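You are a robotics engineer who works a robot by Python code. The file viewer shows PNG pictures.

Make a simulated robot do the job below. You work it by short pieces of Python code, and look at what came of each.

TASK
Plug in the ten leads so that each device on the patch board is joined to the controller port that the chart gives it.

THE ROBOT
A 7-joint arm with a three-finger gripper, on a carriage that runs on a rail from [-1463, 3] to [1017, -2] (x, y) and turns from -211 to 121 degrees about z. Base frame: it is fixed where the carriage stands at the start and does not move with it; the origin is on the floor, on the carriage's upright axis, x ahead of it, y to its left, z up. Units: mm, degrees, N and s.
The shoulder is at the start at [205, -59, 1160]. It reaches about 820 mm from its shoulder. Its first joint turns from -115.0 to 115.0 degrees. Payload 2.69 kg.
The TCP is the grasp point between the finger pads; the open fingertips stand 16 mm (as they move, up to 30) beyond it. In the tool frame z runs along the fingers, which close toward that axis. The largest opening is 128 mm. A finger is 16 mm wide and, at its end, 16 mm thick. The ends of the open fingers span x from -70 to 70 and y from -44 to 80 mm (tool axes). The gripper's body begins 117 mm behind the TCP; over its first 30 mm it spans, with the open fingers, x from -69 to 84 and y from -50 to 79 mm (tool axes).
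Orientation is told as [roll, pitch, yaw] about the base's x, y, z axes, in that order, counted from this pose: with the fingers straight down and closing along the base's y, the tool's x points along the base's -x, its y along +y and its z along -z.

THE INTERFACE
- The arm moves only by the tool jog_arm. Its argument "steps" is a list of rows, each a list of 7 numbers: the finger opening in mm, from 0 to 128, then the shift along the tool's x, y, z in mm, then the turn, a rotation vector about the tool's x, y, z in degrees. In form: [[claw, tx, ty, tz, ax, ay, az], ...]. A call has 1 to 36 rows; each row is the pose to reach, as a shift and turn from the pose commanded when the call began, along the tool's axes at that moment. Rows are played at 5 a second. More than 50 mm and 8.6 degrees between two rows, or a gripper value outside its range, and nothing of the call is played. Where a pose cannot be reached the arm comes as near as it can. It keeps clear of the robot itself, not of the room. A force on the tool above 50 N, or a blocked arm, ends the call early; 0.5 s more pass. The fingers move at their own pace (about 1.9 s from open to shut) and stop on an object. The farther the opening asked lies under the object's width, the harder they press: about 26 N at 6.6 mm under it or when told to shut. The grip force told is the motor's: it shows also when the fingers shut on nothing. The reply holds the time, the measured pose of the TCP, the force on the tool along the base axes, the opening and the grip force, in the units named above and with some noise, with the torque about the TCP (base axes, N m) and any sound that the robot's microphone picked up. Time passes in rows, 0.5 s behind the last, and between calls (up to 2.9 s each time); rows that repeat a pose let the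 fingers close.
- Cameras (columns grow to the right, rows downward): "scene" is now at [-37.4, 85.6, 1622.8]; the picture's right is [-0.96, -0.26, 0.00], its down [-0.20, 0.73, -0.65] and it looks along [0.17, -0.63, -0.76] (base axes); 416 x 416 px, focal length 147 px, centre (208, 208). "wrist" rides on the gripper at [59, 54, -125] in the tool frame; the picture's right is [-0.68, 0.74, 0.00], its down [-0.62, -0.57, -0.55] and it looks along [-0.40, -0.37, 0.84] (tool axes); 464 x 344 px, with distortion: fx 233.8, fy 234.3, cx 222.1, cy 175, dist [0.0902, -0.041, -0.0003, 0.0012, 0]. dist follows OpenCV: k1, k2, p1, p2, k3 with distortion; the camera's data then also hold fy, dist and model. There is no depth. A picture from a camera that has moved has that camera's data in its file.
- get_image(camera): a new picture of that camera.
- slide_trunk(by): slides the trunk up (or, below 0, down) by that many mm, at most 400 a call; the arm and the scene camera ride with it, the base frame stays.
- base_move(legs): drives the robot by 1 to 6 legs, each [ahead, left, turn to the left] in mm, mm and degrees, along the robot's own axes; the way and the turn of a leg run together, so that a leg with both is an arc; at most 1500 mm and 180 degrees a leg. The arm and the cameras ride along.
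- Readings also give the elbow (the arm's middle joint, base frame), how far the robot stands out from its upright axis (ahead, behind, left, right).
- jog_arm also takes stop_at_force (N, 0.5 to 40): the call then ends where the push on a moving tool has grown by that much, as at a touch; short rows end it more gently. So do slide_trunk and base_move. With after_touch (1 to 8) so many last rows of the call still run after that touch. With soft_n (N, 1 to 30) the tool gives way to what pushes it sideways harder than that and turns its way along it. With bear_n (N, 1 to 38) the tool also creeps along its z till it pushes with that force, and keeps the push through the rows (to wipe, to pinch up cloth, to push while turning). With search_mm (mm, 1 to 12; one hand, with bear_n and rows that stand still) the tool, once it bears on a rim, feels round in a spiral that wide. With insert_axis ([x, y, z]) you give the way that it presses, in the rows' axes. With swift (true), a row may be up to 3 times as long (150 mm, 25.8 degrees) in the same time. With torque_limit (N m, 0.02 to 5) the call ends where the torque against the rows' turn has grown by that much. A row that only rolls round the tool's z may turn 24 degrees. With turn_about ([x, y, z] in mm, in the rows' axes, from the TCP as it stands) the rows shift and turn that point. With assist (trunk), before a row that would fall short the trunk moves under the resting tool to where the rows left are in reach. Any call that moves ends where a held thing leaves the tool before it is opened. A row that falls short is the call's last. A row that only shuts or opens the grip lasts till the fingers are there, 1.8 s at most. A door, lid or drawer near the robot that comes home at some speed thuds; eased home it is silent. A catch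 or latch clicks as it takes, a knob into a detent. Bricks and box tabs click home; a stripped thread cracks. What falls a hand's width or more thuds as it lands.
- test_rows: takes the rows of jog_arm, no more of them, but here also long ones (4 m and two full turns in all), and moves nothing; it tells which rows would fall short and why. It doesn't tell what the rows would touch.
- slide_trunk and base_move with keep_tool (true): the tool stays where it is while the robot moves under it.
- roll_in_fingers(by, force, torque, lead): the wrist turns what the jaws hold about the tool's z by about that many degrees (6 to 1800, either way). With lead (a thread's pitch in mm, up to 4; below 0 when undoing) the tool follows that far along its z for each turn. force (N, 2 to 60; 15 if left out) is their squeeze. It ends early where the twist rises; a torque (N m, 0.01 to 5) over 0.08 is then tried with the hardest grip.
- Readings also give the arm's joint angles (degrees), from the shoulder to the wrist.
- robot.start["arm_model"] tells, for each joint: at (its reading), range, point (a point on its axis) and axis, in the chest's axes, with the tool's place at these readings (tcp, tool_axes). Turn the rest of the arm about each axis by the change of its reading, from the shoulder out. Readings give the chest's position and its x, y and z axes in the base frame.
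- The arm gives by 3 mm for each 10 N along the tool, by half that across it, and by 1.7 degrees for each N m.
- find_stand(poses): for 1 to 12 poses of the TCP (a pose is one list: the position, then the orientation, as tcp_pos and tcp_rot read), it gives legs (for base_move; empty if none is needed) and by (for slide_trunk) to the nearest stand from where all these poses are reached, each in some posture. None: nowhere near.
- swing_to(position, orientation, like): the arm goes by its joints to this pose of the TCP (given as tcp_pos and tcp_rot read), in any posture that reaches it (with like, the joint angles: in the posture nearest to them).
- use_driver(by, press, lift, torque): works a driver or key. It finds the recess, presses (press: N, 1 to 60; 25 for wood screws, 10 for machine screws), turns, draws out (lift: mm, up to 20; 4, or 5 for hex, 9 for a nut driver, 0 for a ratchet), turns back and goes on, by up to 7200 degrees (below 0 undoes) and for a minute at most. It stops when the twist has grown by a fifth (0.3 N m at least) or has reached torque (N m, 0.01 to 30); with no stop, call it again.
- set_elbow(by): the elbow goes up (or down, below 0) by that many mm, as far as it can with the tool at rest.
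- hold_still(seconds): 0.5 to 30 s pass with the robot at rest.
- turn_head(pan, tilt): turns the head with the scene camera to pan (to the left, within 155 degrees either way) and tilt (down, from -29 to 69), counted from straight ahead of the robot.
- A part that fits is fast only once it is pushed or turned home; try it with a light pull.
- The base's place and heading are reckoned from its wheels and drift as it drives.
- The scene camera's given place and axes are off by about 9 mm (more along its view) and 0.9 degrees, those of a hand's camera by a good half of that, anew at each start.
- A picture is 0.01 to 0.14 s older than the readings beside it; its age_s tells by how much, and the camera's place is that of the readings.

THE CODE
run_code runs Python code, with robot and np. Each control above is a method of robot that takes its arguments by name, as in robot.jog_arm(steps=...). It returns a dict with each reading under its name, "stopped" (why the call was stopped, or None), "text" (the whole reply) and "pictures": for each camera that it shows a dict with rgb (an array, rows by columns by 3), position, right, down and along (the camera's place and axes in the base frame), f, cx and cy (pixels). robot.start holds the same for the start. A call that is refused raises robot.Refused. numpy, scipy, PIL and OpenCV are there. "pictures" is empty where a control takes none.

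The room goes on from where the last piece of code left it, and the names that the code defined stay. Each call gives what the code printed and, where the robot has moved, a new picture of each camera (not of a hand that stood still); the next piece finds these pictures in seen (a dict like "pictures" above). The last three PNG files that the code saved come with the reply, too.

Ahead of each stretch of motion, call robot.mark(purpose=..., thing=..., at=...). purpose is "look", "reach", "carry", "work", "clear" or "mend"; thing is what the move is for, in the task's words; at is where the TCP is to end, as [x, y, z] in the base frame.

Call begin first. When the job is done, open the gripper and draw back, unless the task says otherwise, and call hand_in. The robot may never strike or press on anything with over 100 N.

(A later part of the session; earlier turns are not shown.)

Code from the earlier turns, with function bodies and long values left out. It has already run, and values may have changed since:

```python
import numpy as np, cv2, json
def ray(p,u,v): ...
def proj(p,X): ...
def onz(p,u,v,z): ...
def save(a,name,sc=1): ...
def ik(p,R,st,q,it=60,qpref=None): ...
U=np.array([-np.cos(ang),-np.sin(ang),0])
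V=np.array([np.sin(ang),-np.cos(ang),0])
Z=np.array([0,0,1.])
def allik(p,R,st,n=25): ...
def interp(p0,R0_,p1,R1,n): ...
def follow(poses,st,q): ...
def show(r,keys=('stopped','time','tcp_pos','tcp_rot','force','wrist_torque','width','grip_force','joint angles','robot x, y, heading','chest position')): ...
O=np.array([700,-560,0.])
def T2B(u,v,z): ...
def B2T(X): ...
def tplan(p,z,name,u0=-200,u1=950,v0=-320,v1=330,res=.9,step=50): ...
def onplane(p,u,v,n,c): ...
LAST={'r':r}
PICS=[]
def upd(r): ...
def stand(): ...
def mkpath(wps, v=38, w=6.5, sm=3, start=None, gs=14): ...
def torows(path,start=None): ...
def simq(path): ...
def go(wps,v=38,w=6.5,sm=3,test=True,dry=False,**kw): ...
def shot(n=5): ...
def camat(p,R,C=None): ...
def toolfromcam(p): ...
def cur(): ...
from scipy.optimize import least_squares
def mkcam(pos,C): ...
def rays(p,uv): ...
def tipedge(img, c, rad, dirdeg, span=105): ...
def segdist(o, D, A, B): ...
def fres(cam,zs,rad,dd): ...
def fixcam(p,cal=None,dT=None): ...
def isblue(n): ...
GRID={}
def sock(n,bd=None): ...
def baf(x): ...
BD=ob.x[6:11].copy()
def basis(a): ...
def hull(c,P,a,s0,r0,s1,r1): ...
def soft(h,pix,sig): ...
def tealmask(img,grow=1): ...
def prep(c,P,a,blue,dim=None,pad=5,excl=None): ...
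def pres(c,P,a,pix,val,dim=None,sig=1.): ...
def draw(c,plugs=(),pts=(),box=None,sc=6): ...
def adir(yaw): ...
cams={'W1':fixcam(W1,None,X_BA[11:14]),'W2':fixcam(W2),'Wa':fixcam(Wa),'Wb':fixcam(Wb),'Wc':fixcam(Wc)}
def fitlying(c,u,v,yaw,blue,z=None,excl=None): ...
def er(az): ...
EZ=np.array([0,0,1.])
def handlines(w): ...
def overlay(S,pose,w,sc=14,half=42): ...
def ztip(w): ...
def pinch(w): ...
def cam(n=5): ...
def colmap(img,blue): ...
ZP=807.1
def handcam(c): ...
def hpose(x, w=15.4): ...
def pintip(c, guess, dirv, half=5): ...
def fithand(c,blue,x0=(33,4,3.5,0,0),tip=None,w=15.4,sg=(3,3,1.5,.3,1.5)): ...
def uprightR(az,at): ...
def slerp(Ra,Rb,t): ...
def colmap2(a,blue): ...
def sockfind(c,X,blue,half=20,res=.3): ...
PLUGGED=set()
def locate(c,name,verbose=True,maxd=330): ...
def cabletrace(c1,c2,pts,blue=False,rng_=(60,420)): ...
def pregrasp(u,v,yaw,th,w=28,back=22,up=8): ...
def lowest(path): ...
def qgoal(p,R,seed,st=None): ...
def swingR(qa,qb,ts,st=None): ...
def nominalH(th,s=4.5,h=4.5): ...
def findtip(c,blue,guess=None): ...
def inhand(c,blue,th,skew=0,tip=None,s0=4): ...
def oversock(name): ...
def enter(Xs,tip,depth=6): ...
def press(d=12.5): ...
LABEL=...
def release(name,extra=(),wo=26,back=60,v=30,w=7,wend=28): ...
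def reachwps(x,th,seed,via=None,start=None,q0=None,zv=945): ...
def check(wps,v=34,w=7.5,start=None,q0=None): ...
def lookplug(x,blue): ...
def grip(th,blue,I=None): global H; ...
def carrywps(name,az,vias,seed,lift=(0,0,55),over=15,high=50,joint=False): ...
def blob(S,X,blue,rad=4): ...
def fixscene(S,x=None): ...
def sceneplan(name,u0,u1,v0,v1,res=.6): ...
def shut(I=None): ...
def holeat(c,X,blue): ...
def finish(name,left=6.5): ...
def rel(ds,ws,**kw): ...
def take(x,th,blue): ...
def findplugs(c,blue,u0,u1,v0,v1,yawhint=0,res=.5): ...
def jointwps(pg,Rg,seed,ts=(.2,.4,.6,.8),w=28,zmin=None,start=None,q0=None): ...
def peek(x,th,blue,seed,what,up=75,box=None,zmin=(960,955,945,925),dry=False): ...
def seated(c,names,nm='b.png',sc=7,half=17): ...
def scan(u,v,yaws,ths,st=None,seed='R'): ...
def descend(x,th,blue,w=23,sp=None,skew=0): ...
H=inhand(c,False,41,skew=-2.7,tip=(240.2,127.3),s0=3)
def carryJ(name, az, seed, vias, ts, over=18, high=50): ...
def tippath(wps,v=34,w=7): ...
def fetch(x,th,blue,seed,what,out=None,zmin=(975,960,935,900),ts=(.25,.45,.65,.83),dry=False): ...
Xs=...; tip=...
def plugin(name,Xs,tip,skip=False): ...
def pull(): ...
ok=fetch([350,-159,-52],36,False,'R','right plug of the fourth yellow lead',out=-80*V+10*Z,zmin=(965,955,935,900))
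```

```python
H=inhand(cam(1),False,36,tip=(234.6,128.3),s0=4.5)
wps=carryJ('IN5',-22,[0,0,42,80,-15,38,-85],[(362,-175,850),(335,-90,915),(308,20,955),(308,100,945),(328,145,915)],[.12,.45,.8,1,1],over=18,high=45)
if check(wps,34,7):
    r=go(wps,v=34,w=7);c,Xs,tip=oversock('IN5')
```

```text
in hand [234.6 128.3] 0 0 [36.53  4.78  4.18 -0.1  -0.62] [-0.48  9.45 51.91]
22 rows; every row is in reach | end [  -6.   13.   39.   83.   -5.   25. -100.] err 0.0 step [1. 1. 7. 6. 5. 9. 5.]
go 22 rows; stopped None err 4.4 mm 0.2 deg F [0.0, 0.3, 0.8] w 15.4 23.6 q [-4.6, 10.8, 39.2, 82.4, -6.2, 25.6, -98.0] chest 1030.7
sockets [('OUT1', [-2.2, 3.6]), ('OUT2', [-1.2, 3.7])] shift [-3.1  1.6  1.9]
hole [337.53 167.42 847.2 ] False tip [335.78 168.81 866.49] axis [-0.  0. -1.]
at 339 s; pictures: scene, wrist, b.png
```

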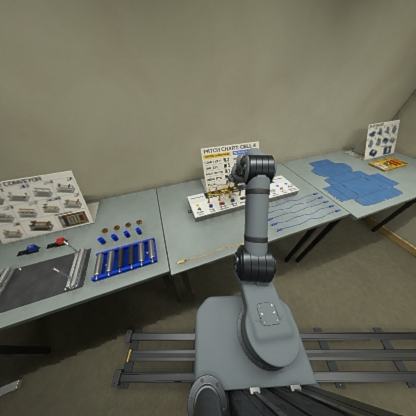

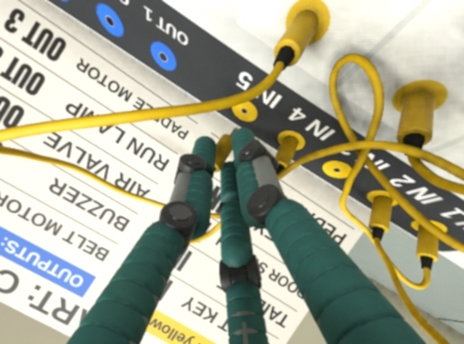

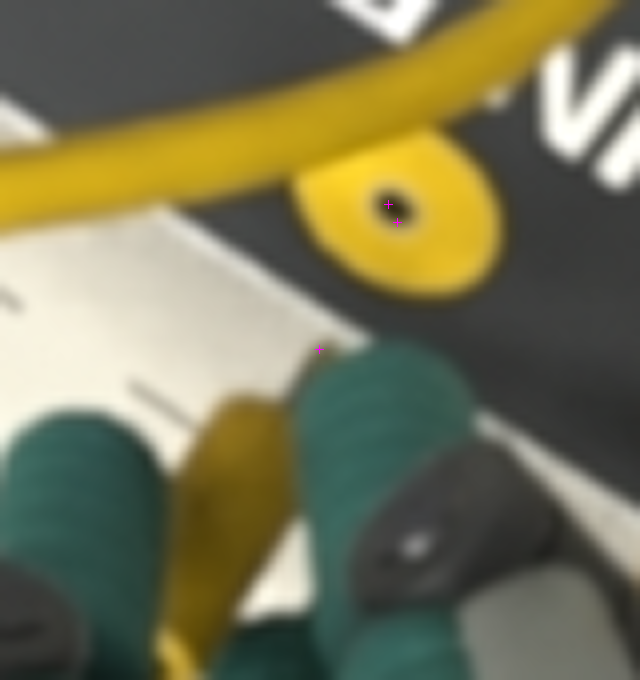

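```python
H=inhand(c,False,36,tip=(235,128.6),s0=4.8);t,R=c['tool'];tip=t+R@H['tip'];Xs,dk=holeat(c,Xs,False)
ok=plugin('IN5',Xs,tip)
if ok:
    p,R=cur();r=release('IN5',[(p-165*R[:,2]+5*Z,R,28)],v=25);c=cam();save(c['rgb'],'b.png',2)
```

```text
in hand [235.  128.6] 0 0 [36.77  5.09  3.9  -0.14 -0.89] [-0.68  9.62 51.42]
 rel 4 None F [0.1, -0.5, -0.5] w 15.4 24.1 
dot [-3.7  2.4  0. ] 0.17
second look: off [ 0.  -0.4 -5.2] False
 rel 7 None F [0.5, 0.1, 2.2] w 15.4 23.4 
depth 5.6 moved [  0.   -2.1 -10.8]
 rel 6 None F [1.5, 0.0, 8.9] w 15.4 23.4 snap
 rel 4 None F [1.7, 0.4, -0.8] w 15.4 23.6 
 rel 3 None F [1.4, 2.7, -5.7] w 15.4 22.8 
holds
released 12 None [-0.3, 0.1, 1.0] None [-6.6, 14.7, 12.7, 99.3, -6.5, 36.7, -104.8]
at 353 s; pictures: scene, wrist, b.png
```

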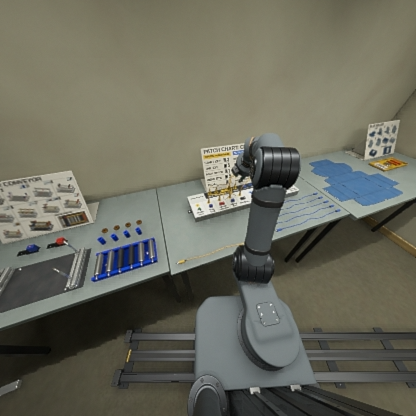

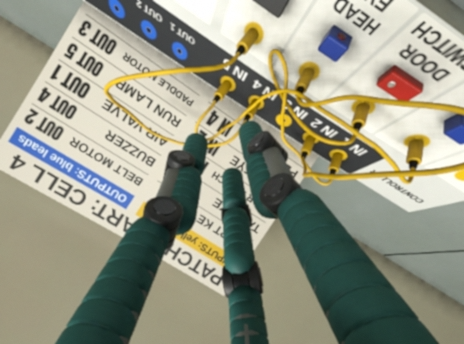

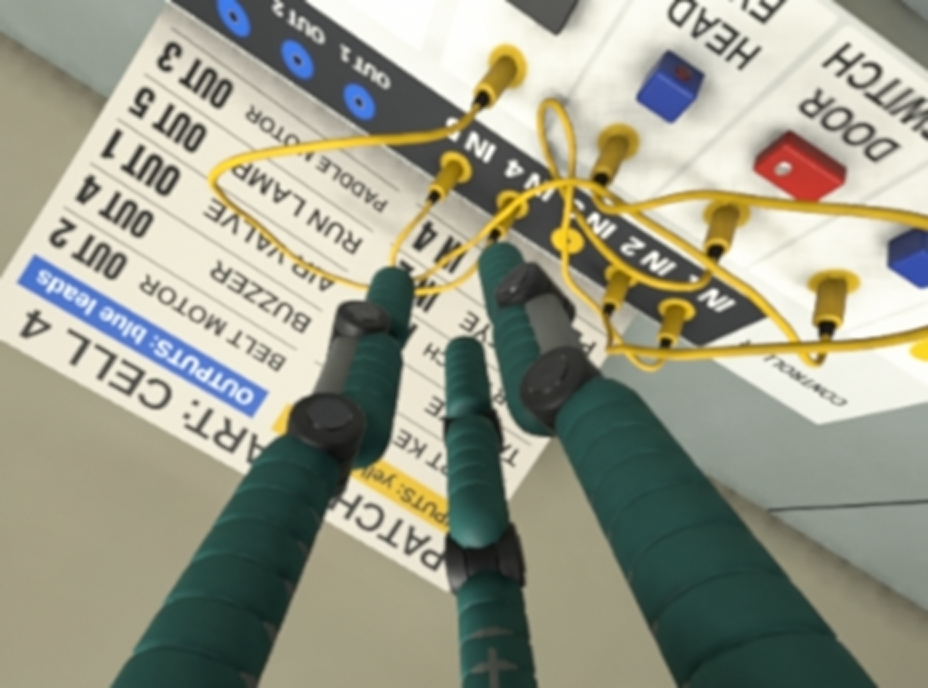

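```python
print(fitlying(cams['W1'],-105,-208,180,False))
ok=fetch([-106,-208,180],32,False,'L','left plug of the fifth yellow lead',out=-100*V+5*Z,zmin=(985,965,935,900))
if ok:
    wps=carrywps('D1',-68,[((-50,-130,875),.45),((15,10,905),.92)],[-25,0,40,85,-50,75,-8],lift=(20,14,45),over=18,high=45)
    if check(wps,34,7):
        r=go(wps,v=34,w=7);c,Xs,tip=oversock('D1')
```

```text
(array([-106.51, -206.92,  183.31]), 0.12298871222174756)
23 rows; every row is in reach | end [ -25.   41.   38.  146.   42.   65. -112.] err 0.1 step [10. 16.  7.  7.  5.  8.  4.]
go 23 rows; stopped None err 2.0 mm 0.3 deg F [0.0, -0.2, 0.3] w 27.9 0.2 q [-30.1, 48.9, 38.7, 143.7, 37.2, 66.7, -110.6] chest 1030.6
plug [-107.89 -206.4   178.25] 0.08 pinch [ -91.52 -206.35  830.  ]
touch: stopped in row 9: F [0.2, 0.1, 0.4] {'s': 4.64, 'lat': -1.63, 'dyaw': -2.02, 'z': 810.11, 'e': 0.08} [-46.7, 67.8, 44.3, 137.3, 35.7, 67.0, -109.8]
 rel 3 None F [0.6, 0.0, 2.3] w 15.5 23.5 
in hand [231.75 128.  ] 2.86 -61 [31.99  3.19  4.83  0.03  0.21] [ 0.16  7.26 54.88]
21 rows; every row is in reach | end [-54.  27.  45.  67. -56.  76. -19.] err 0.1 step [3. 3. 7. 8. 8. 4. 8.]
go 21 rows; stopped None err 2.4 mm 0.3 deg F [0.4, -0.2, -1.0] w 15.5 23.4 q [-52.9, 25.7, 44.2, 69.2, -56.4, 75.4, -18.0] chest 1031.6
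sockets [('D1', [0.6, 1.7])] shift [0.5 1.6 0.1]
hole [ 49.48  93.15 845.37] True tip [ 48.84  89.72 865.55] axis [-0.  0. -1.]
at 373 s; pictures: scene, wrist, a.png, b.png
```

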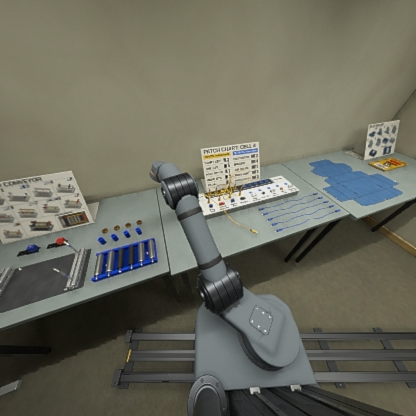

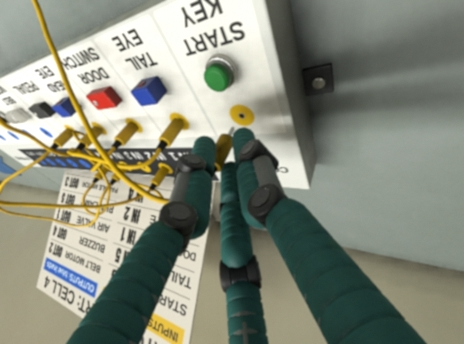

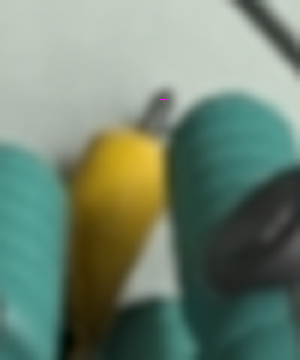

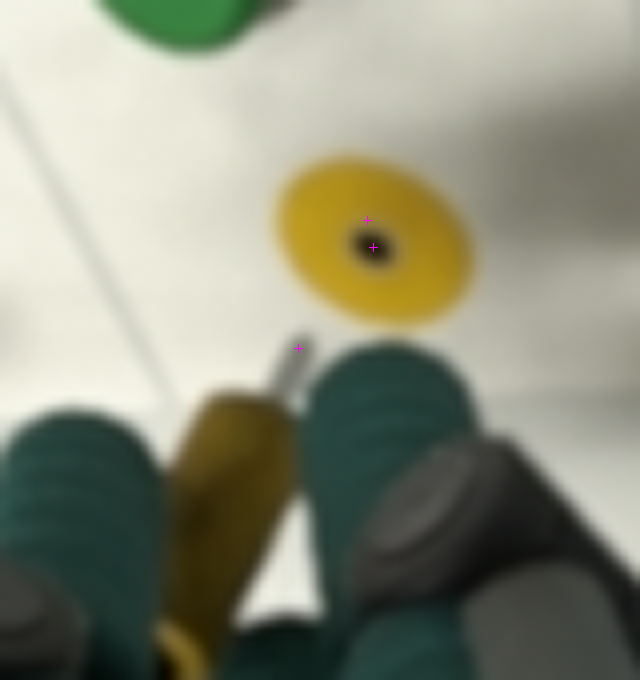

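```python
BD[0]-=2.6;BD[1]+=.2;BD[2]+=2.5;SHIFT=np.zeros(3)
def locate(c,name,verbose=True,maxd=330):
    obs=[]
    for n in GRID:
        if n in PLUGGED: continue
        X=sock(n);d=X-c['position'];dist=np.linalg.norm(d)
        if d@c['along']<.5*dist or dist>maxd: continue
        uv=proj(c,X)[0]
        if not(8<uv[0]<456 and 8<uv[1]<336): continue
        f,a=sockfind(c,X,isblue(n))
        if f and f['q']>.6 and f['dark']>.25 and np.linalg.norm(f['ring']-f['hole'])<1.6:
            obs.append((n,proj(c,f['hole'])[0],f))
    if not obs: print('no sockets seen');return sock(name),np.zeros(3),False
    def ff(x): return np.concatenate([(proj(c,sock(n)+x)[0]-uv)/(.15 if n==name else .4) for n,uv,f in obs]+[x/[3,3,1.2]])
    x=least_squares(ff,np.zeros(3),loss='soft_l1').x
    seen_=[o_ for o_ in obs if o_[0]==name]
    X=onz(c,*seen_[0][1],BD[2]+x[2]) if seen_ else sock(name)+x
    if verbose: print('sockets',[n for n,uv,f in obs],'shift',np.r_[x@U,x@V,x[2]].round(1))
    return X,x,bool(seen_)
import warnings;warnings.filterwarnings('ignore')
Xs,sh,_=locate(c,'D1');print(B2T(Xs))
ok=plugin('D1',Xs,tip)
if ok:
    p,R=cur();r=release('D1',[(p-95*R[:,2]+10*Z-15*V,R,28)]);Sx=sceneplan('c.png',130,430,-270,0,.6);print(B2T(onz(Sx,*blob(Sx,T2B(285,-165,ZP),False),ZP)))
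```

```text
sockets ['D1'] shift [ 1.4 -0.4  0.1]
[ 47.78  91.35 847.88]
 rel 3 None F [0.4, 0.1, 0.5] w 15.5 23.2 
second look: off [-1.4  0.8 -6.4] True
 rel 7 stopped in row 7: F [0.0, 0.0, 2.3] w 15.5 23.5 
depth -0.9 moved [-3.8  1.6 -5.4]
NOT IN
at 380 s; pictures: scene, wrist, b.png
```

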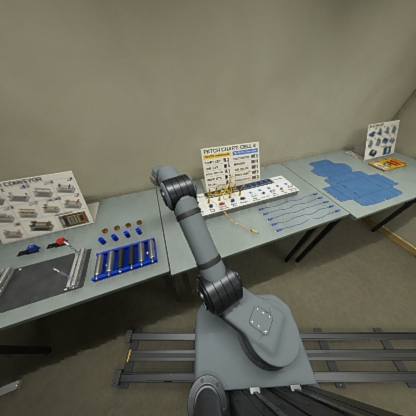

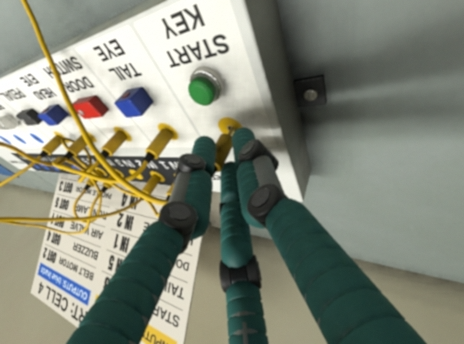

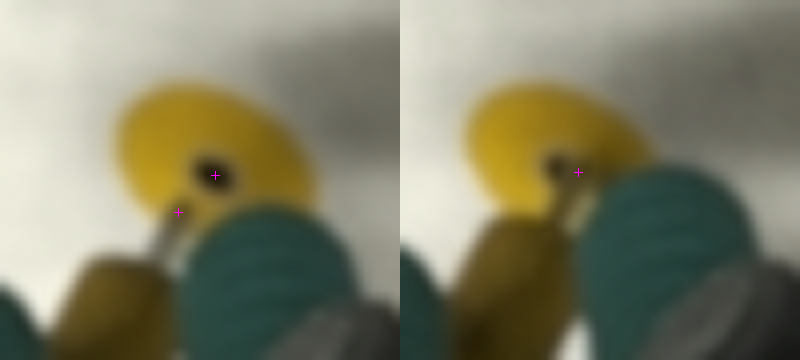

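```python
c=cam();t,R=c['tool'];tq=t+R@H['tip'];zpl=tq[2]-.8
Xh=onz(c,210+(556-400+.5)/8-.5,107+(166+.5)/8-.5,zpl);d=(Xh-tq)*[1,1,0];print(B2T(Xh)-B2T(tq))
def retry(name,d,gain=.8):
    robot.mark(purpose='mend',thing='plug into '+LABEL[name],at=list(cur()[0]+d-11*Z))
    z0=cur()[0];d=d*gain
    r=rel([2*Z+d*.4,2.5*Z+d,1.5*Z+d]+[d-Z*z for z in (0,1.5,3,4.5,6)],6,stop_at_force=8)
    z1=cur()[0];dep=z0[2]-z1[2];print('moved',(B2T(z1)-B2T(z0)).round(1))
    if r['stopped'] or dep<1.8:
        c=cam();save(draw(c,[],[c['tool'][0]+c['tool'][1]@H['tip']],box=(210,107,260,152),sc=8),'b.png');print('NOT IN');return False
    robot.mark(purpose='work',thing='plug into '+LABEL[name],at=list(z0+d-11*Z))
    return finish(name,11.5-dep)
ok=retry('D1',d)
if ok:
    p,R=cur();r=release('D1',[(p-95*R[:,2]+10*Z-15*V,R,28)]);Sx=sceneplan('c.png',130,430,-270,0,.6);print(B2T(onz(Sx,*blob(Sx,T2B(285,-165,ZP),False),ZP)))
```

```text
[ 2.82 -0.29 -0.8 ]
 rel 8 None F [-0.3, -0.5, 2.9] w 15.5 23.1 
moved [ 2.3 -0.2 -4.7]
 rel 6 None F [1.9, 2.1, 9.5] w 15.5 23.3 snap
 rel 4 None F [1.3, -3.1, -3.6] w 15.5 22.9 
holds
released 9 None [-0.3, -0.2, 0.4] None [-54.3, 20.9, 36.8, 68.4, -58.9, 88.0, -22.5]
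[ 292.11 -171.95  807.1 ]
at 390 s; pictures: scene, wrist, c.png
```

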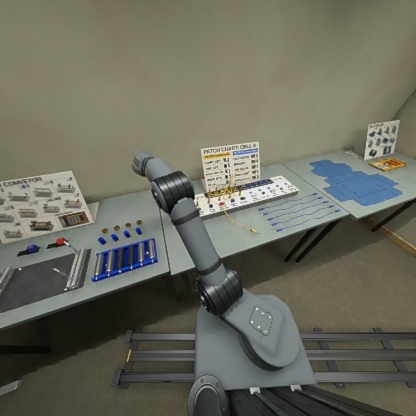

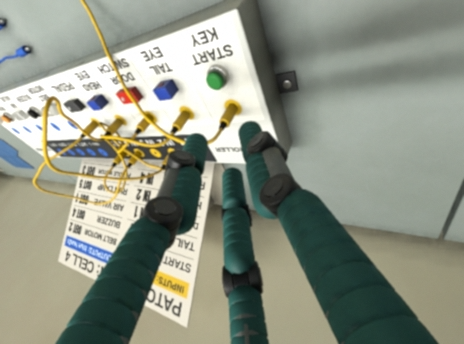

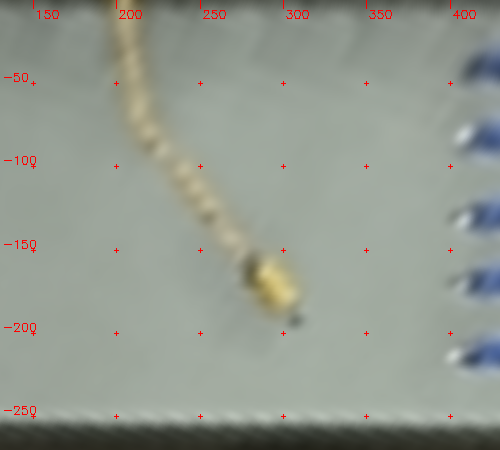

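```python
def plugin(name,Xs,tip,skip=False,gain=.5):
    robot.mark(purpose='work',thing='plug into '+LABEL[name],at=list(cur()[0]+Xs-tip-11*Z))
    if not skip:
        dl=(Xs-tip)*[1,1,0];h=tip[2]-Xs[2]-6;n=max(3,int(np.ceil(h/4)))
        r=rel([dl*min(1,k/max(1,n-2))-Z*h*k/n for k in range(1,n+1)],6,stop_at_force=7)
        if r['stopped']: print('BLOCKED');return False
    c=cam();t,R=c['tool'];X2,sh,ok=locate(c,name,False);tp=t+R@H['tip']
    if not sh.any(): X2=Xs
    if not ok:
        X3,dark=holeat(c,X2,isblue(name));print('dot',(B2T(X3)-B2T(X2)).round(1),round(dark,2))
        if dark>.3: X2=X3
    d=X2-tp;print('second look: off',(B2T(X2)-B2T(tp)).round(1),ok)
    h=-d[2];dl=d*[1,1,0];LAST['look']=draw(c,[],[X2,tp],box=(212,102,262,147),sc=8)
    if np.linalg.norm(dl)>3.5 or not 2<h<12: print('ODD');save(LAST['look'],'a.png');return False
    dl=dl*gain;zs=[h*.3,h*.55]+list(np.arange(h-1.5,h+5.6,1.75))
    r=rel([dl*min(1,k/1.5)-Z*z for k,z in enumerate(zs,1)],6,stop_at_force=7)
    c=cam(3);t,R=c['tool'];tq=t+R@H['tip'];dep=tp[2]-tq[2]-h;LAST['c']=c
    print('depth',round(dep,1),'moved',(B2T(tq)-B2T(tp)).round(1))
    if dep<1.8 or r['stopped'] and dep<4:
        print('NOT IN');save(np.hstack([LAST['look'],draw(c,[],[tq],box=(212,107,262,152),sc=8)]),'b.png');return False
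    return finish(name,max(0,11.5-dep))
ok=fetch([282,-162,-52],34,False,'R','right plug of the fifth yellow lead',out=-90*V+10*Z,zmin=(965,955,935,900))
```

```text
26 rows; every row is in reach | end [ -23.   16.   58.   80.  -72.  106. -154.] err 0.0 step [3. 3. 6. 9. 2. 4. 9.]
go 26 rows; stopped None err 1.7 mm 0.4 deg F [-0.4, 0.2, 0.0] w 27.3 0.2 q [-23.0, 16.3, 57.5, 80.6, -72.2, 105.9, -153.3] chest 1032.7
plug [ 280.72 -161.82  -50.1 ] 0.12 pinch [ 273.38 -152.5   829.62]
touch: stopped in row 9: F [-1.2, -0.5, -0.3] {'s': 3.45, 'lat': -1.4, 'dyaw': -0.44, 'z': 810.52, 'e': 0.1} [-23.7, 18.1, 57.5, 86.6, -70.6, 97.4, -147.5]
 rel 3 None F [-0.7, 0.9, 2.3] w 15.6 23.1 
in hand [234.  128.5] 2.16 -47 [34.64  4.27  4.07 -0.12 -0.73] [-0.57  8.77 52.82]
at 404 s; pictures: scene, wrist, b.png, a.png
```

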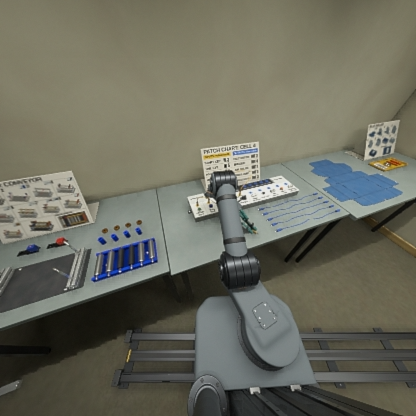

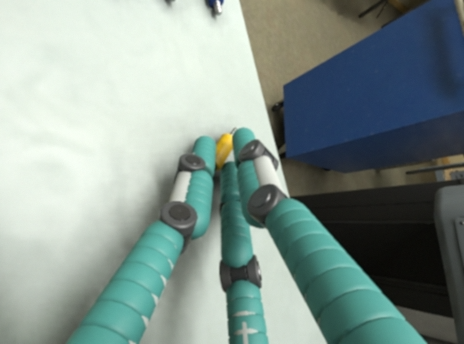

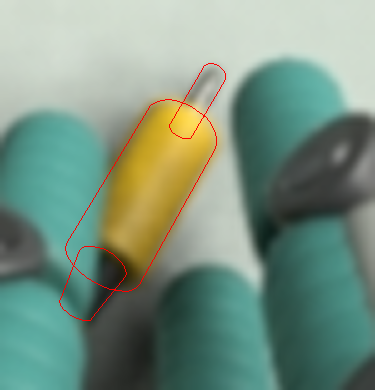

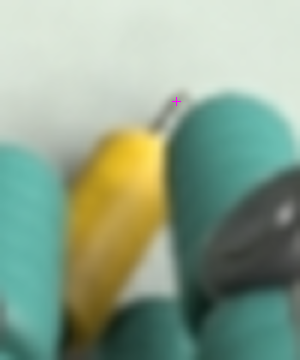

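```python
for i in range(len(PICS)-16,len(PICS)): print(i,B2T(PICS[i]['tcp'][0]).round(),PICS[i]['width'],end=' | ')
def carve(cs,u0,u1,v0,v1,z0=850,z1=1050,res=3,blue=False,need=None,name='c.png',sc=2.4):
    g=np.stack(np.meshgrid(np.arange(u0,u1,res),np.arange(v0,v1,res),np.arange(z0,z1,res),indexing='ij'),-1).reshape(-1,3).astype(float)
    X=O+g[:,:1]*U+g[:,1:2]*V+g[:,2:]*Z;yes=np.zeros(len(X));no=np.zeros(len(X))
    for c in cs:
        m=np.zeros((344,464),bool)
        for b_ in ([False,True] if blue else [False]): m|=colmap(c['rgb'],b_)>(35 if b_ else 48)
        m=cv2.dilate(m.astype(np.uint8),np.ones((3,3),np.uint8))>0
        occ=cv2.dilate(tealmask(c['rgb'],1).astype(np.uint8),np.ones((7,7),np.uint8))>0;occ[145:235,150:305]=True
        d=X-c['position'];fr=d@c['along']>.55*np.linalg.norm(d,axis=1);uv=np.round(proj(c,X)).astype(int)
        ok=fr&(uv[:,0]>=0)&(uv[:,0]<464)&(uv[:,1]>=0)&(uv[:,1]<344);uu=np.clip(uv[:,0],0,463);vv=np.clip(uv[:,1],0,343)
        yes+=ok&m[vv,uu];no+=ok&~m[vv,uu]&~occ[vv,uu]
    P=g[(yes>=(need or len(cs)))&(no==0)];P=P[np.argsort(P[:,2])]
    a=np.full((int((v1-v0)*sc),int((u1-u0)*sc),3),255,np.uint8);cm=cv2.applyColorMap(np.arange(256,dtype=np.uint8)[None],cv2.COLORMAP_JET)[0][:,::-1]
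    for p_ in P: cv2.circle(a,(int((p_[0]-u0)*sc),int((v1-p_[1])*sc)),3,[int(k) for k in cm[int(255*(p_[2]-z0)/(z1-z0))]],-1)
    for n in GRID:
        t_=B2T(sock(n));xy=(int((t_[0]-u0)*sc),int((v1-t_[1])*sc));cv2.circle(a,xy,int(11*sc),(0,0,0),1);cv2.putText(a,n,(xy[0]-15,xy[1]+42),0,.45,(0,0,0))
    for k,zz in enumerate(range(z0,z1,25)): cv2.putText(a,str(zz),(5+45*k,14),0,.45,[int(j) for j in cm[int(255*(zz-z0)/(z1-z0))]],2)
    save(a,name);return P
```

```text
66 [ 345. -155.  831.] 15.4 | 67 [ 345. -155.  831.] 15.4 | 68 [327. 147. 914.] 15.4 | 69 [330. 146. 901.] 15.4 | 70 [330. 144. 890.] 15.4 | 71 [ 291.   54. 1024.] 27.9 | 72 [ -78. -206.  851.] 27.9 | 73 [-100. -206.  830.] 22.8 | 74 [ -98. -206.  827.] 15.5 | 75 [ 28.  81. 916.] 15.5 | 76 [ 27.  82. 905.] 15.5 | 77 [ 23.  83. 899.] 15.5 | 78 [ 23.  83. 899.] 15.5 | 79 [ 266. -143.  851.] 27.3 | 80 [ 274. -156.  831.] 23.0 | 81 [ 274. -156.  830.] 15.6 |
at 404 s; pictures: none, as the robot has not moved
```

```python
P=carve([fixcam(PICS[i]) for i in (71,75,78,68)],20,470,-40,230,need=3,sc=2.2)
```

```text
at 404 s; pictures: c.png
```

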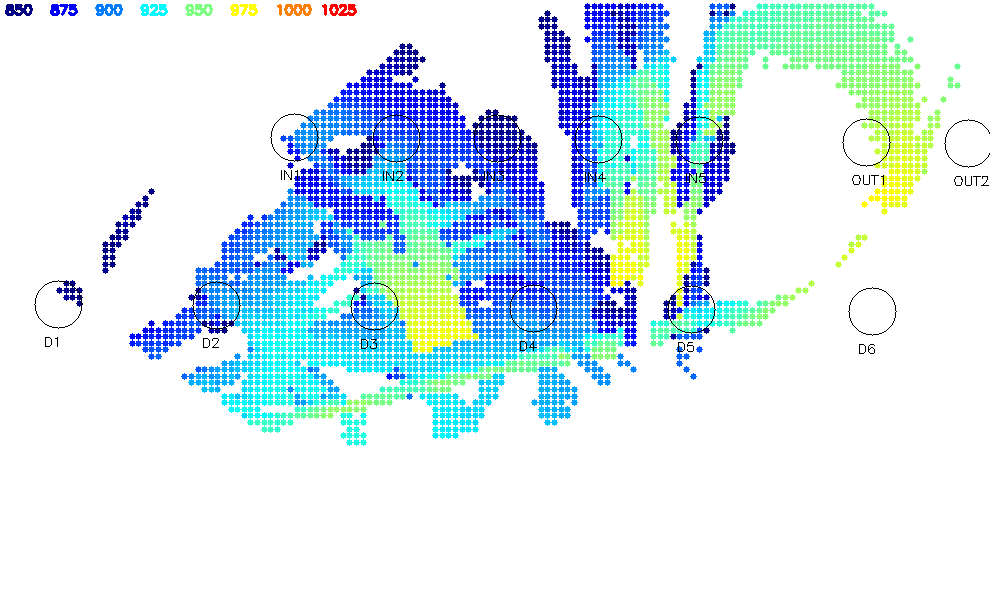

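```python
H=inhand(cam(1),False,34,tip=(234.5,127.8),s0=3.5)
wps=carryJ('IN3',-15,[-10,10,42,80,-5,35,-100],[(290,-170,850),(255,-90,925),(235,10,985),(238,100,985)],[.12,.45,.85,1],over=100,high=115)
if check(wps,34,7):
    r=go(wps,v=34,w=7);c=cam();Wq=c;t,R=c['tool'];tip=t+R@H['tip'];print(B2T(tip),findtip(c,False,(234.5,127.8)))
    save(draw(c,[],[sock('IN3')+Z*z for z in range(0,100,20)],box=(150,0,400,220),sc=4),'b.png')
```

```text
in hand [234.5 127.8] 0 0 [34.72  3.5   4.   -0.12 -0.75] [-0.59  9.31 53.4 ]
21 rows; every row is in reach | end [ -26.   31.   33.   72.   -7.   47. -112.] err 0.2 step [1. 2. 6. 7. 6. 8. 4.]
go 21 rows; stopped None err 2.8 mm 0.2 deg F [-0.9, -0.3, -0.5] w 15.6 23.8 q [-24.4, 29.1, 32.3, 73.4, -7.4, 46.1, -111.4] chest 1032.7
[246.56 169.24 949.33] (array([235.75, 128.05]), np.float64(1.4777246813390439), np.float64(-78.58993094485535))
at 412 s; pictures: scene, wrist, b.png
```

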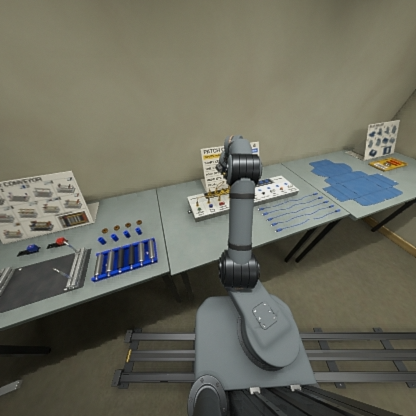

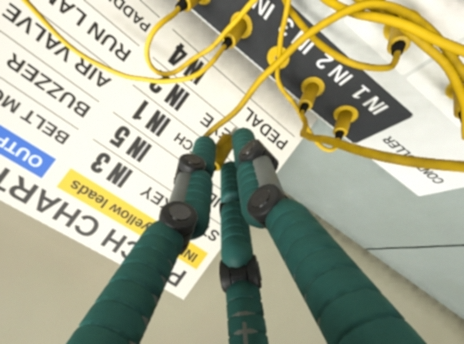

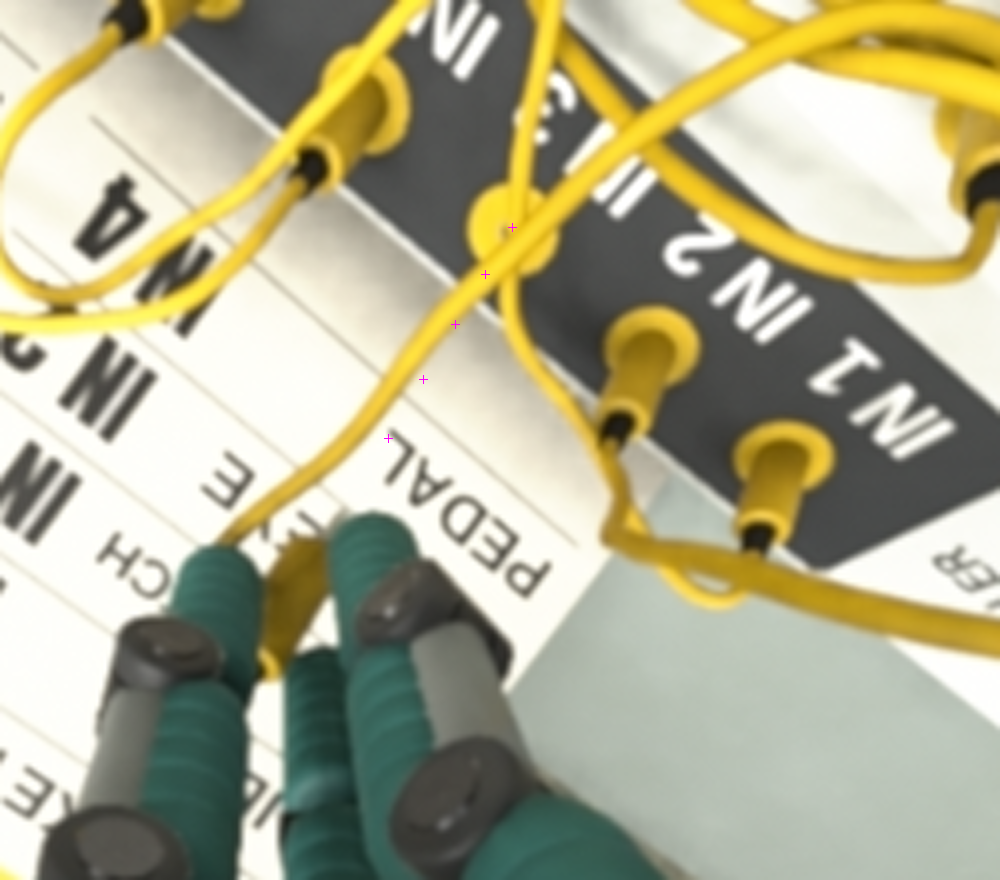

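```python
dl=(sock('IN3')-tip)*[1,1,0];h=tip[2]-BD[2]-25;n=16
r=rel([dl*min(1,k/6)-Z*h*k/n for k in range(1,n+1)],6,stop_at_force=7)
c,Xs,tip=oversock('IN3')
save(draw(c,[],[sock('IN3')+Z*z for z in (0,10,20)],box=(180,50,330,190),sc=6),'b.png')
```

```text
rel 16 None F [0.2, 0.5, 0.0] w 15.4 23.7 
no sockets seen
hole [246.05 166.85 847.78] False tip [245.05 165.79 870.35] axis [-0. -0. -1.]
at 420 s; pictures: scene, wrist, b.png
```

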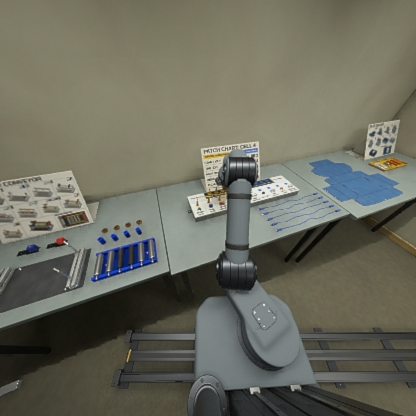

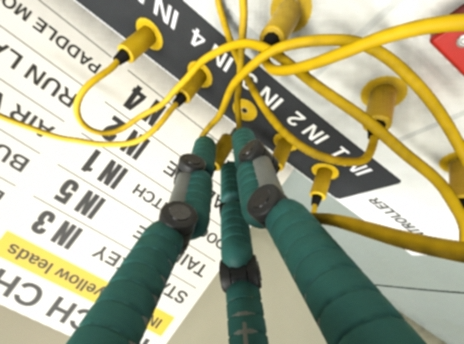

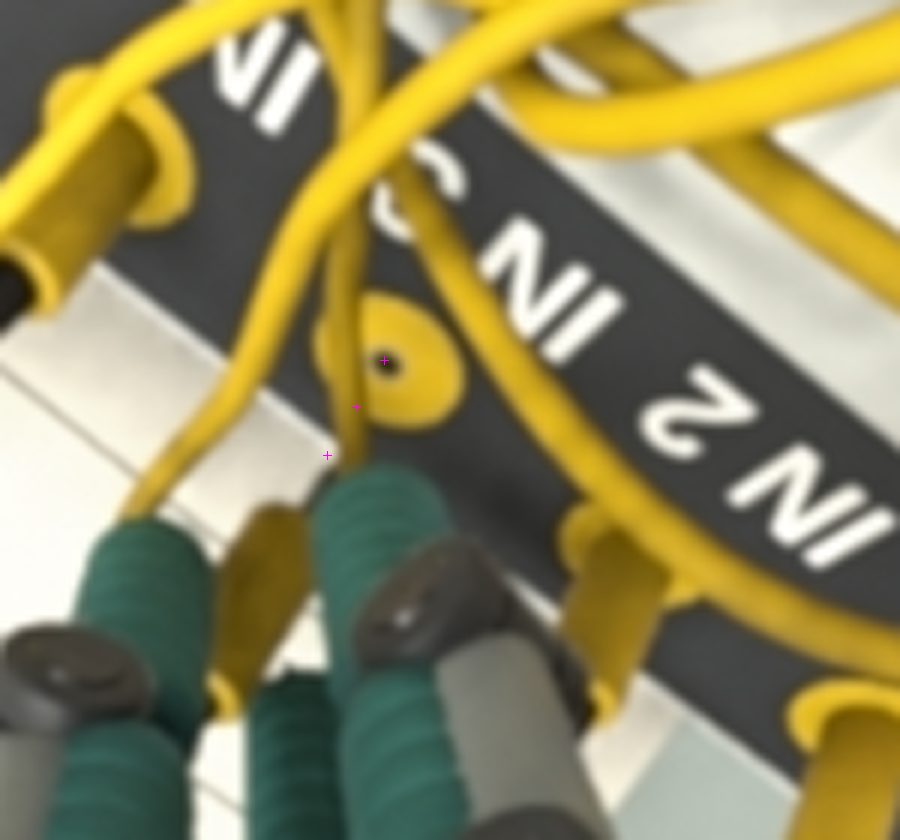

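```python
Xs,dk=holeat(c,sock('IN3'),False);print(B2T(Xs),dk)
H=inhand(c,False,34,tip=(234.6,128.0),s0=3.5);t,R=c['tool'];tip=t+R@H['tip']
ok=plugin('IN3',Xs,tip)
c=cam();save(np.hstack([LAST['look'],draw(c,box=(195,95,285,185),sc=4)]),'a.png')
```

```text
[245.5  167.19 847.78] 0.67601794
in hand [234.6 128. ] 0 0 [34.77  3.72  3.94 -0.13 -0.86] [-0.67  9.32 53.15]
 rel 5 None F [-0.6, 0.6, 0.8] w 15.4 23.9 
no sockets seen
dot [-1.4 -1.5  0. ] 0.49
second look: off [ 0.8 -1.2 -6.8] False
 rel 7 None F [-0.5, 0.8, 3.7] w 15.4 23.2 
depth 3.7 moved [  3.2  -0.  -10.5]
 rel 6 None F [-0.3, 3.4, 14.7] w 15.4 22.8 
NO SNAP
at 428 s; pictures: scene, wrist, a.png
```

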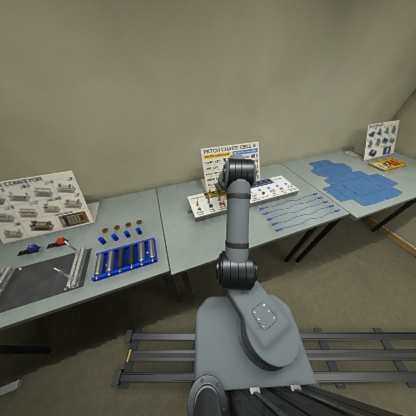

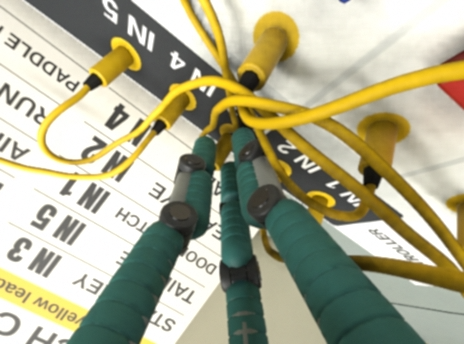

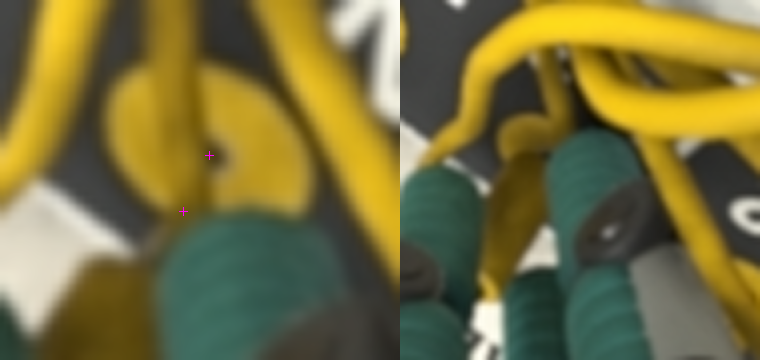

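```python
r=LAST['r'];t,R=c['tool'];F=np.array(r['force']);T=np.array(r['wrist_torque'])*1000
tq=t+R@H['tip'];f3=t+R@(er(90)*15.7+EZ*21.5)
print('tip',B2T(tq),'third finger centre',B2T(f3),'T',T)
for n,X in (('plug',tq+8*Z),('finger',f3-8*Z)): print(n,np.cross(X-t,F).round())
hc=handcam(c);P,a=hpose(H['x'])
ring=[sock('IN3')+11*adir(k) for k in range(0,360,30)]
save(np.hstack([draw(c,box=(205,105,265,175),sc=9),draw(c,[(t+R@P,R@a)],ring,box=(205,105,265,175),sc=9)]),'a.png')
```

```text
tip [245.06 168.32 840.39] third finger centre [239.01 145.4  862.32] T [-270.   60.  -40.]
plug [-208.  -11.   -2.]
finger [119.  16.  -1.]
at 428 s; pictures: a.png
```

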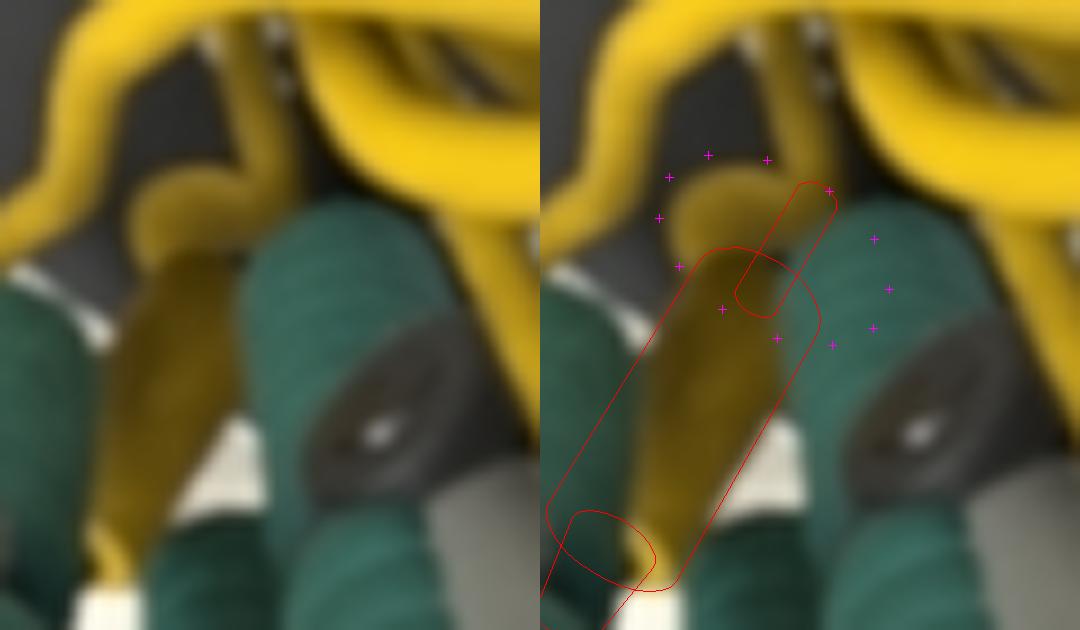

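```python
robot.mark(purpose='mend',thing='plug into port IN 3, with a strand under it',at=list(cur()[0]))
Dv=5.5*U+11*V
r=rel([Z*z for z in (5,10,16,24,34,43)]+[46*Z+Dv*.35,46*Z+Dv*.8,42*Z+Dv]+[Z*z+Dv for z in (36,30,25,21.5,20)],6)
c=cam();t,R=c['tool'];tip=t+R@H['tip'];print(B2T(tip))
save(draw(c,[],[sock('IN3'),tip],box=(195,85,295,180),sc=7),'a.png')
```

```text
rel 14 stopped in row 6: F [-0.3, -0.1, 0.9] w 15.4 24.1 
[246.22 167.32 853.89]
at 430 s; pictures: scene, wrist, a.png
```

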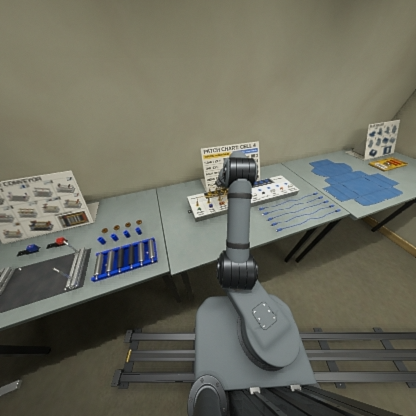

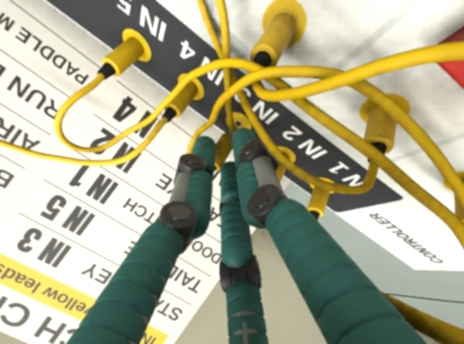

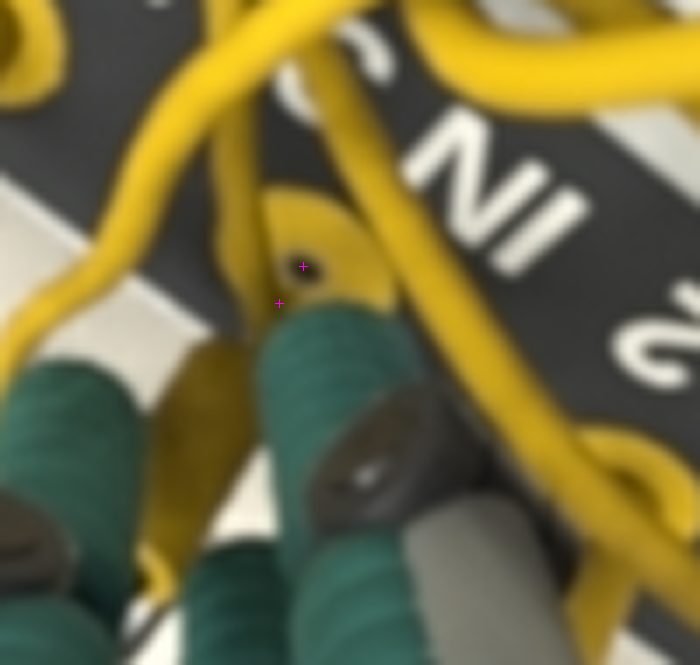

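```python
print(r['stopped'],'|',r.get('heard'),r['wrist_torque'],r['joint angles'])
save(np.hstack([draw(fixcam(PICS[-5]),box=(205,105,265,185),sc=7),draw(c,box=(205,105,265,185),sc=7)]),'a.png')
```

```text
stopped in row 6: the held thing left the tool; the commanded pose is now the measured one | None [-0.03, 0.01, 0.02] [-26.7, 32.4, 38.8, 84.8, 3.5, 25.7, -112.2]
at 430 s; pictures: a.png
```

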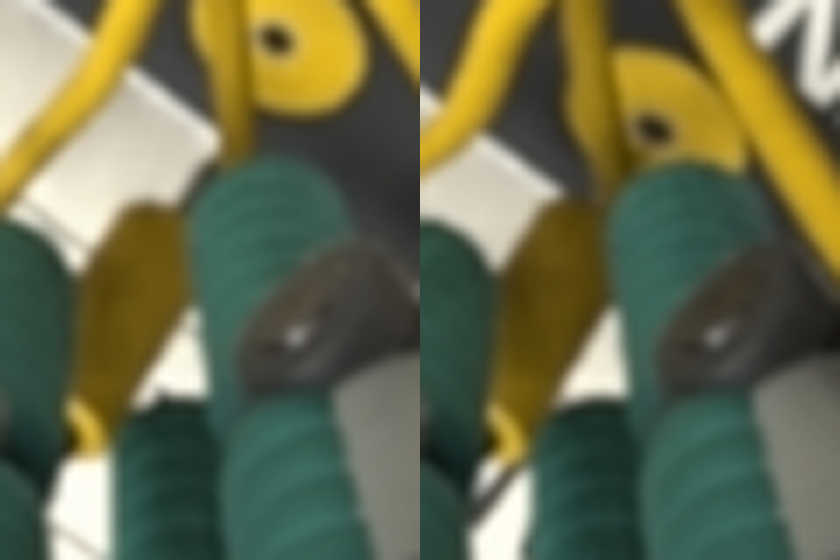

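```python
r=rel([Z*z for z in (5,12,20)]+[26*Z+Dv*.35,27*Z+Dv*.8,23*Z+Dv]+[Z*z+Dv for z in (17,11,5,1,-1)],6);print(r['stopped'])
c=cam();t,R=c['tool'];tip=t+R@H['tip'];print(B2T(tip))
save(draw(c,[],[sock('IN3'),tip],box=(195,85,295,180),sc=7),'a.png')
```

```text
rel 11 None F [0.6, 0.2, 1.4] w 15.4 23.9 
None
[252.26 176.65 851.85]
at 435 s; pictures: scene, wrist, a.png
```

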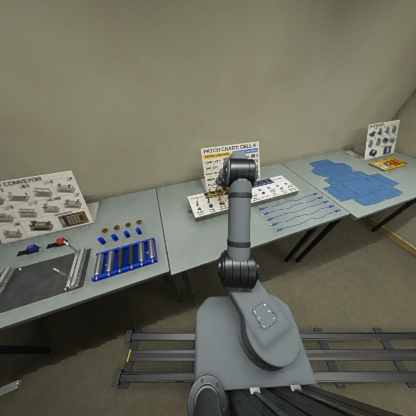

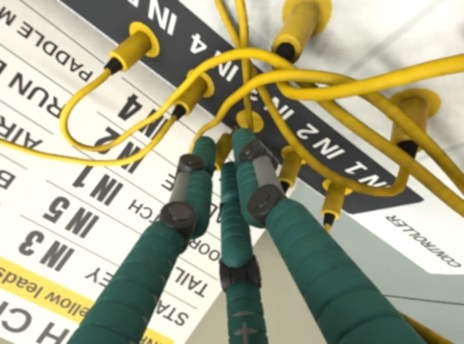

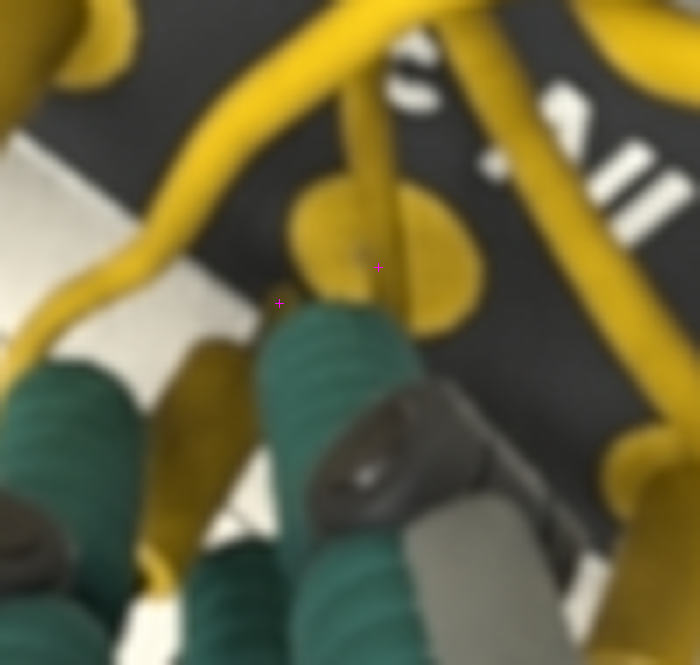

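```python
Wr=c;W22=fixcam(PICS[-6])
print(B2T(W22['tool'][0]+W22['tool'][1]@H['tip']))
def meet(c1,pts1,c2,line2):
    out=[]
    for uv in pts1:
        o_,d=ray(c1,*uv);ts=np.arange(100,330,.5);X=o_+ts[:,None]*d;q=proj(c2,X);L=np.array(line2,float)
        dd=np.abs(q[:,0]-np.interp(q[:,1],L[:,1],L[:,0]))+np.clip(L[0,1]-q[:,1],0,None)+np.clip(q[:,1]-L[-1,1],0,None);i=dd.argmin()
        out.append(((B2T(X[i])-B2T(sock('IN3'))).round().tolist(),round(dd[i],1)))
    print(out)
LQ=[(286.5,8),(283,30),(280,50),(277,75),(281,88),(292,102)]
meet(W22,[(239.5,75),(237,100),(238,112),(238,125)],Wq,LQ)
meet(Wr,[(246.4,96.4),(249,112),(251,126.4)],Wq,LQ)
```

```text
[244.93 165.67 870.55]
[([19.0, -49.0, 29.0], np.float64(0.0)), ([11.0, -40.0, 37.0], np.float64(0.0)), ([6.0, -29.0, 33.0], np.float64(0.0)), ([0.0, -20.0, 35.0], np.float64(0.0))]
[([17.0, -45.0, 28.0], np.float64(0.0)), ([7.0, -21.0, 11.0], np.float64(0.0)), ([-4.0, 6.0, -4.0], np.float64(0.0))]
at 435 s; pictures: none, as the robot has not moved
```

```python
Xs=sock('IN3')-.3*U+.2*V;dl=(Xs-tip)*[1,1,0]*.92
r=rel([dl*f+Z*.7*f for f in (.15,.45,.8,1,1)],6);print(r['stopped'])
c=cam();t,R=c['tool'];tip=t+R@H['tip'];X3,dk=holeat(c,Xs,False);print(B2T(tip),B2T(X3),dk)
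save(draw(c,[],[X3,tip],box=(200,90,285,175),sc=8),'a.png')
```

```text
rel 5 None F [0.3, -0.2, -0.3] w 15.4 23.6 
None
[247.07 169.31 853.3 ] [245.74 167.29 847.78] 0.6675856
at 440 s; pictures: scene, wrist, a.png
```

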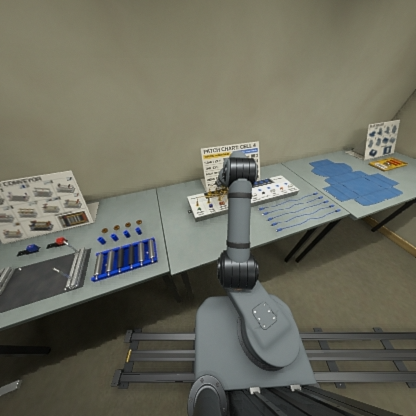

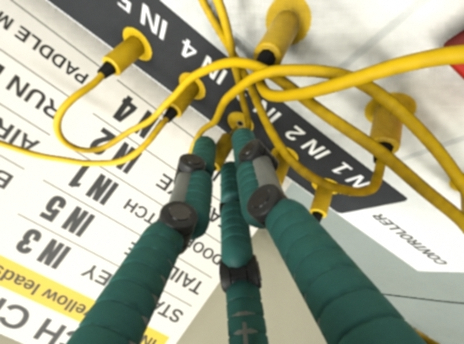

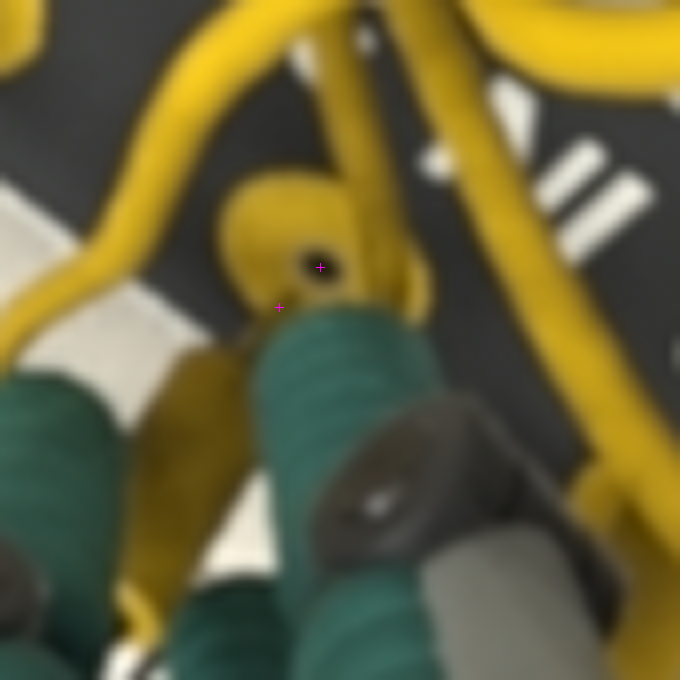

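```python
ok=plugin('IN3',X3,tip,skip=True,gain=.55)
c=cam();save(draw(c,box=(195,95,285,185),sc=5),'a.png')
```

```text
no sockets seen
dot [ 0. -0.  0.] 0.67
second look: off [-1.4 -2.  -5.5] False
 rel 7 None F [-0.6, 0.1, 4.6] w 15.4 23.7 
depth 4.4 moved [-2.1 -1.7 -9.9]
 rel 6 None F [-1.0, 2.6, 14.0] w 15.4 23.4 
NO SNAP
at 447 s; pictures: scene, wrist, a.png
```

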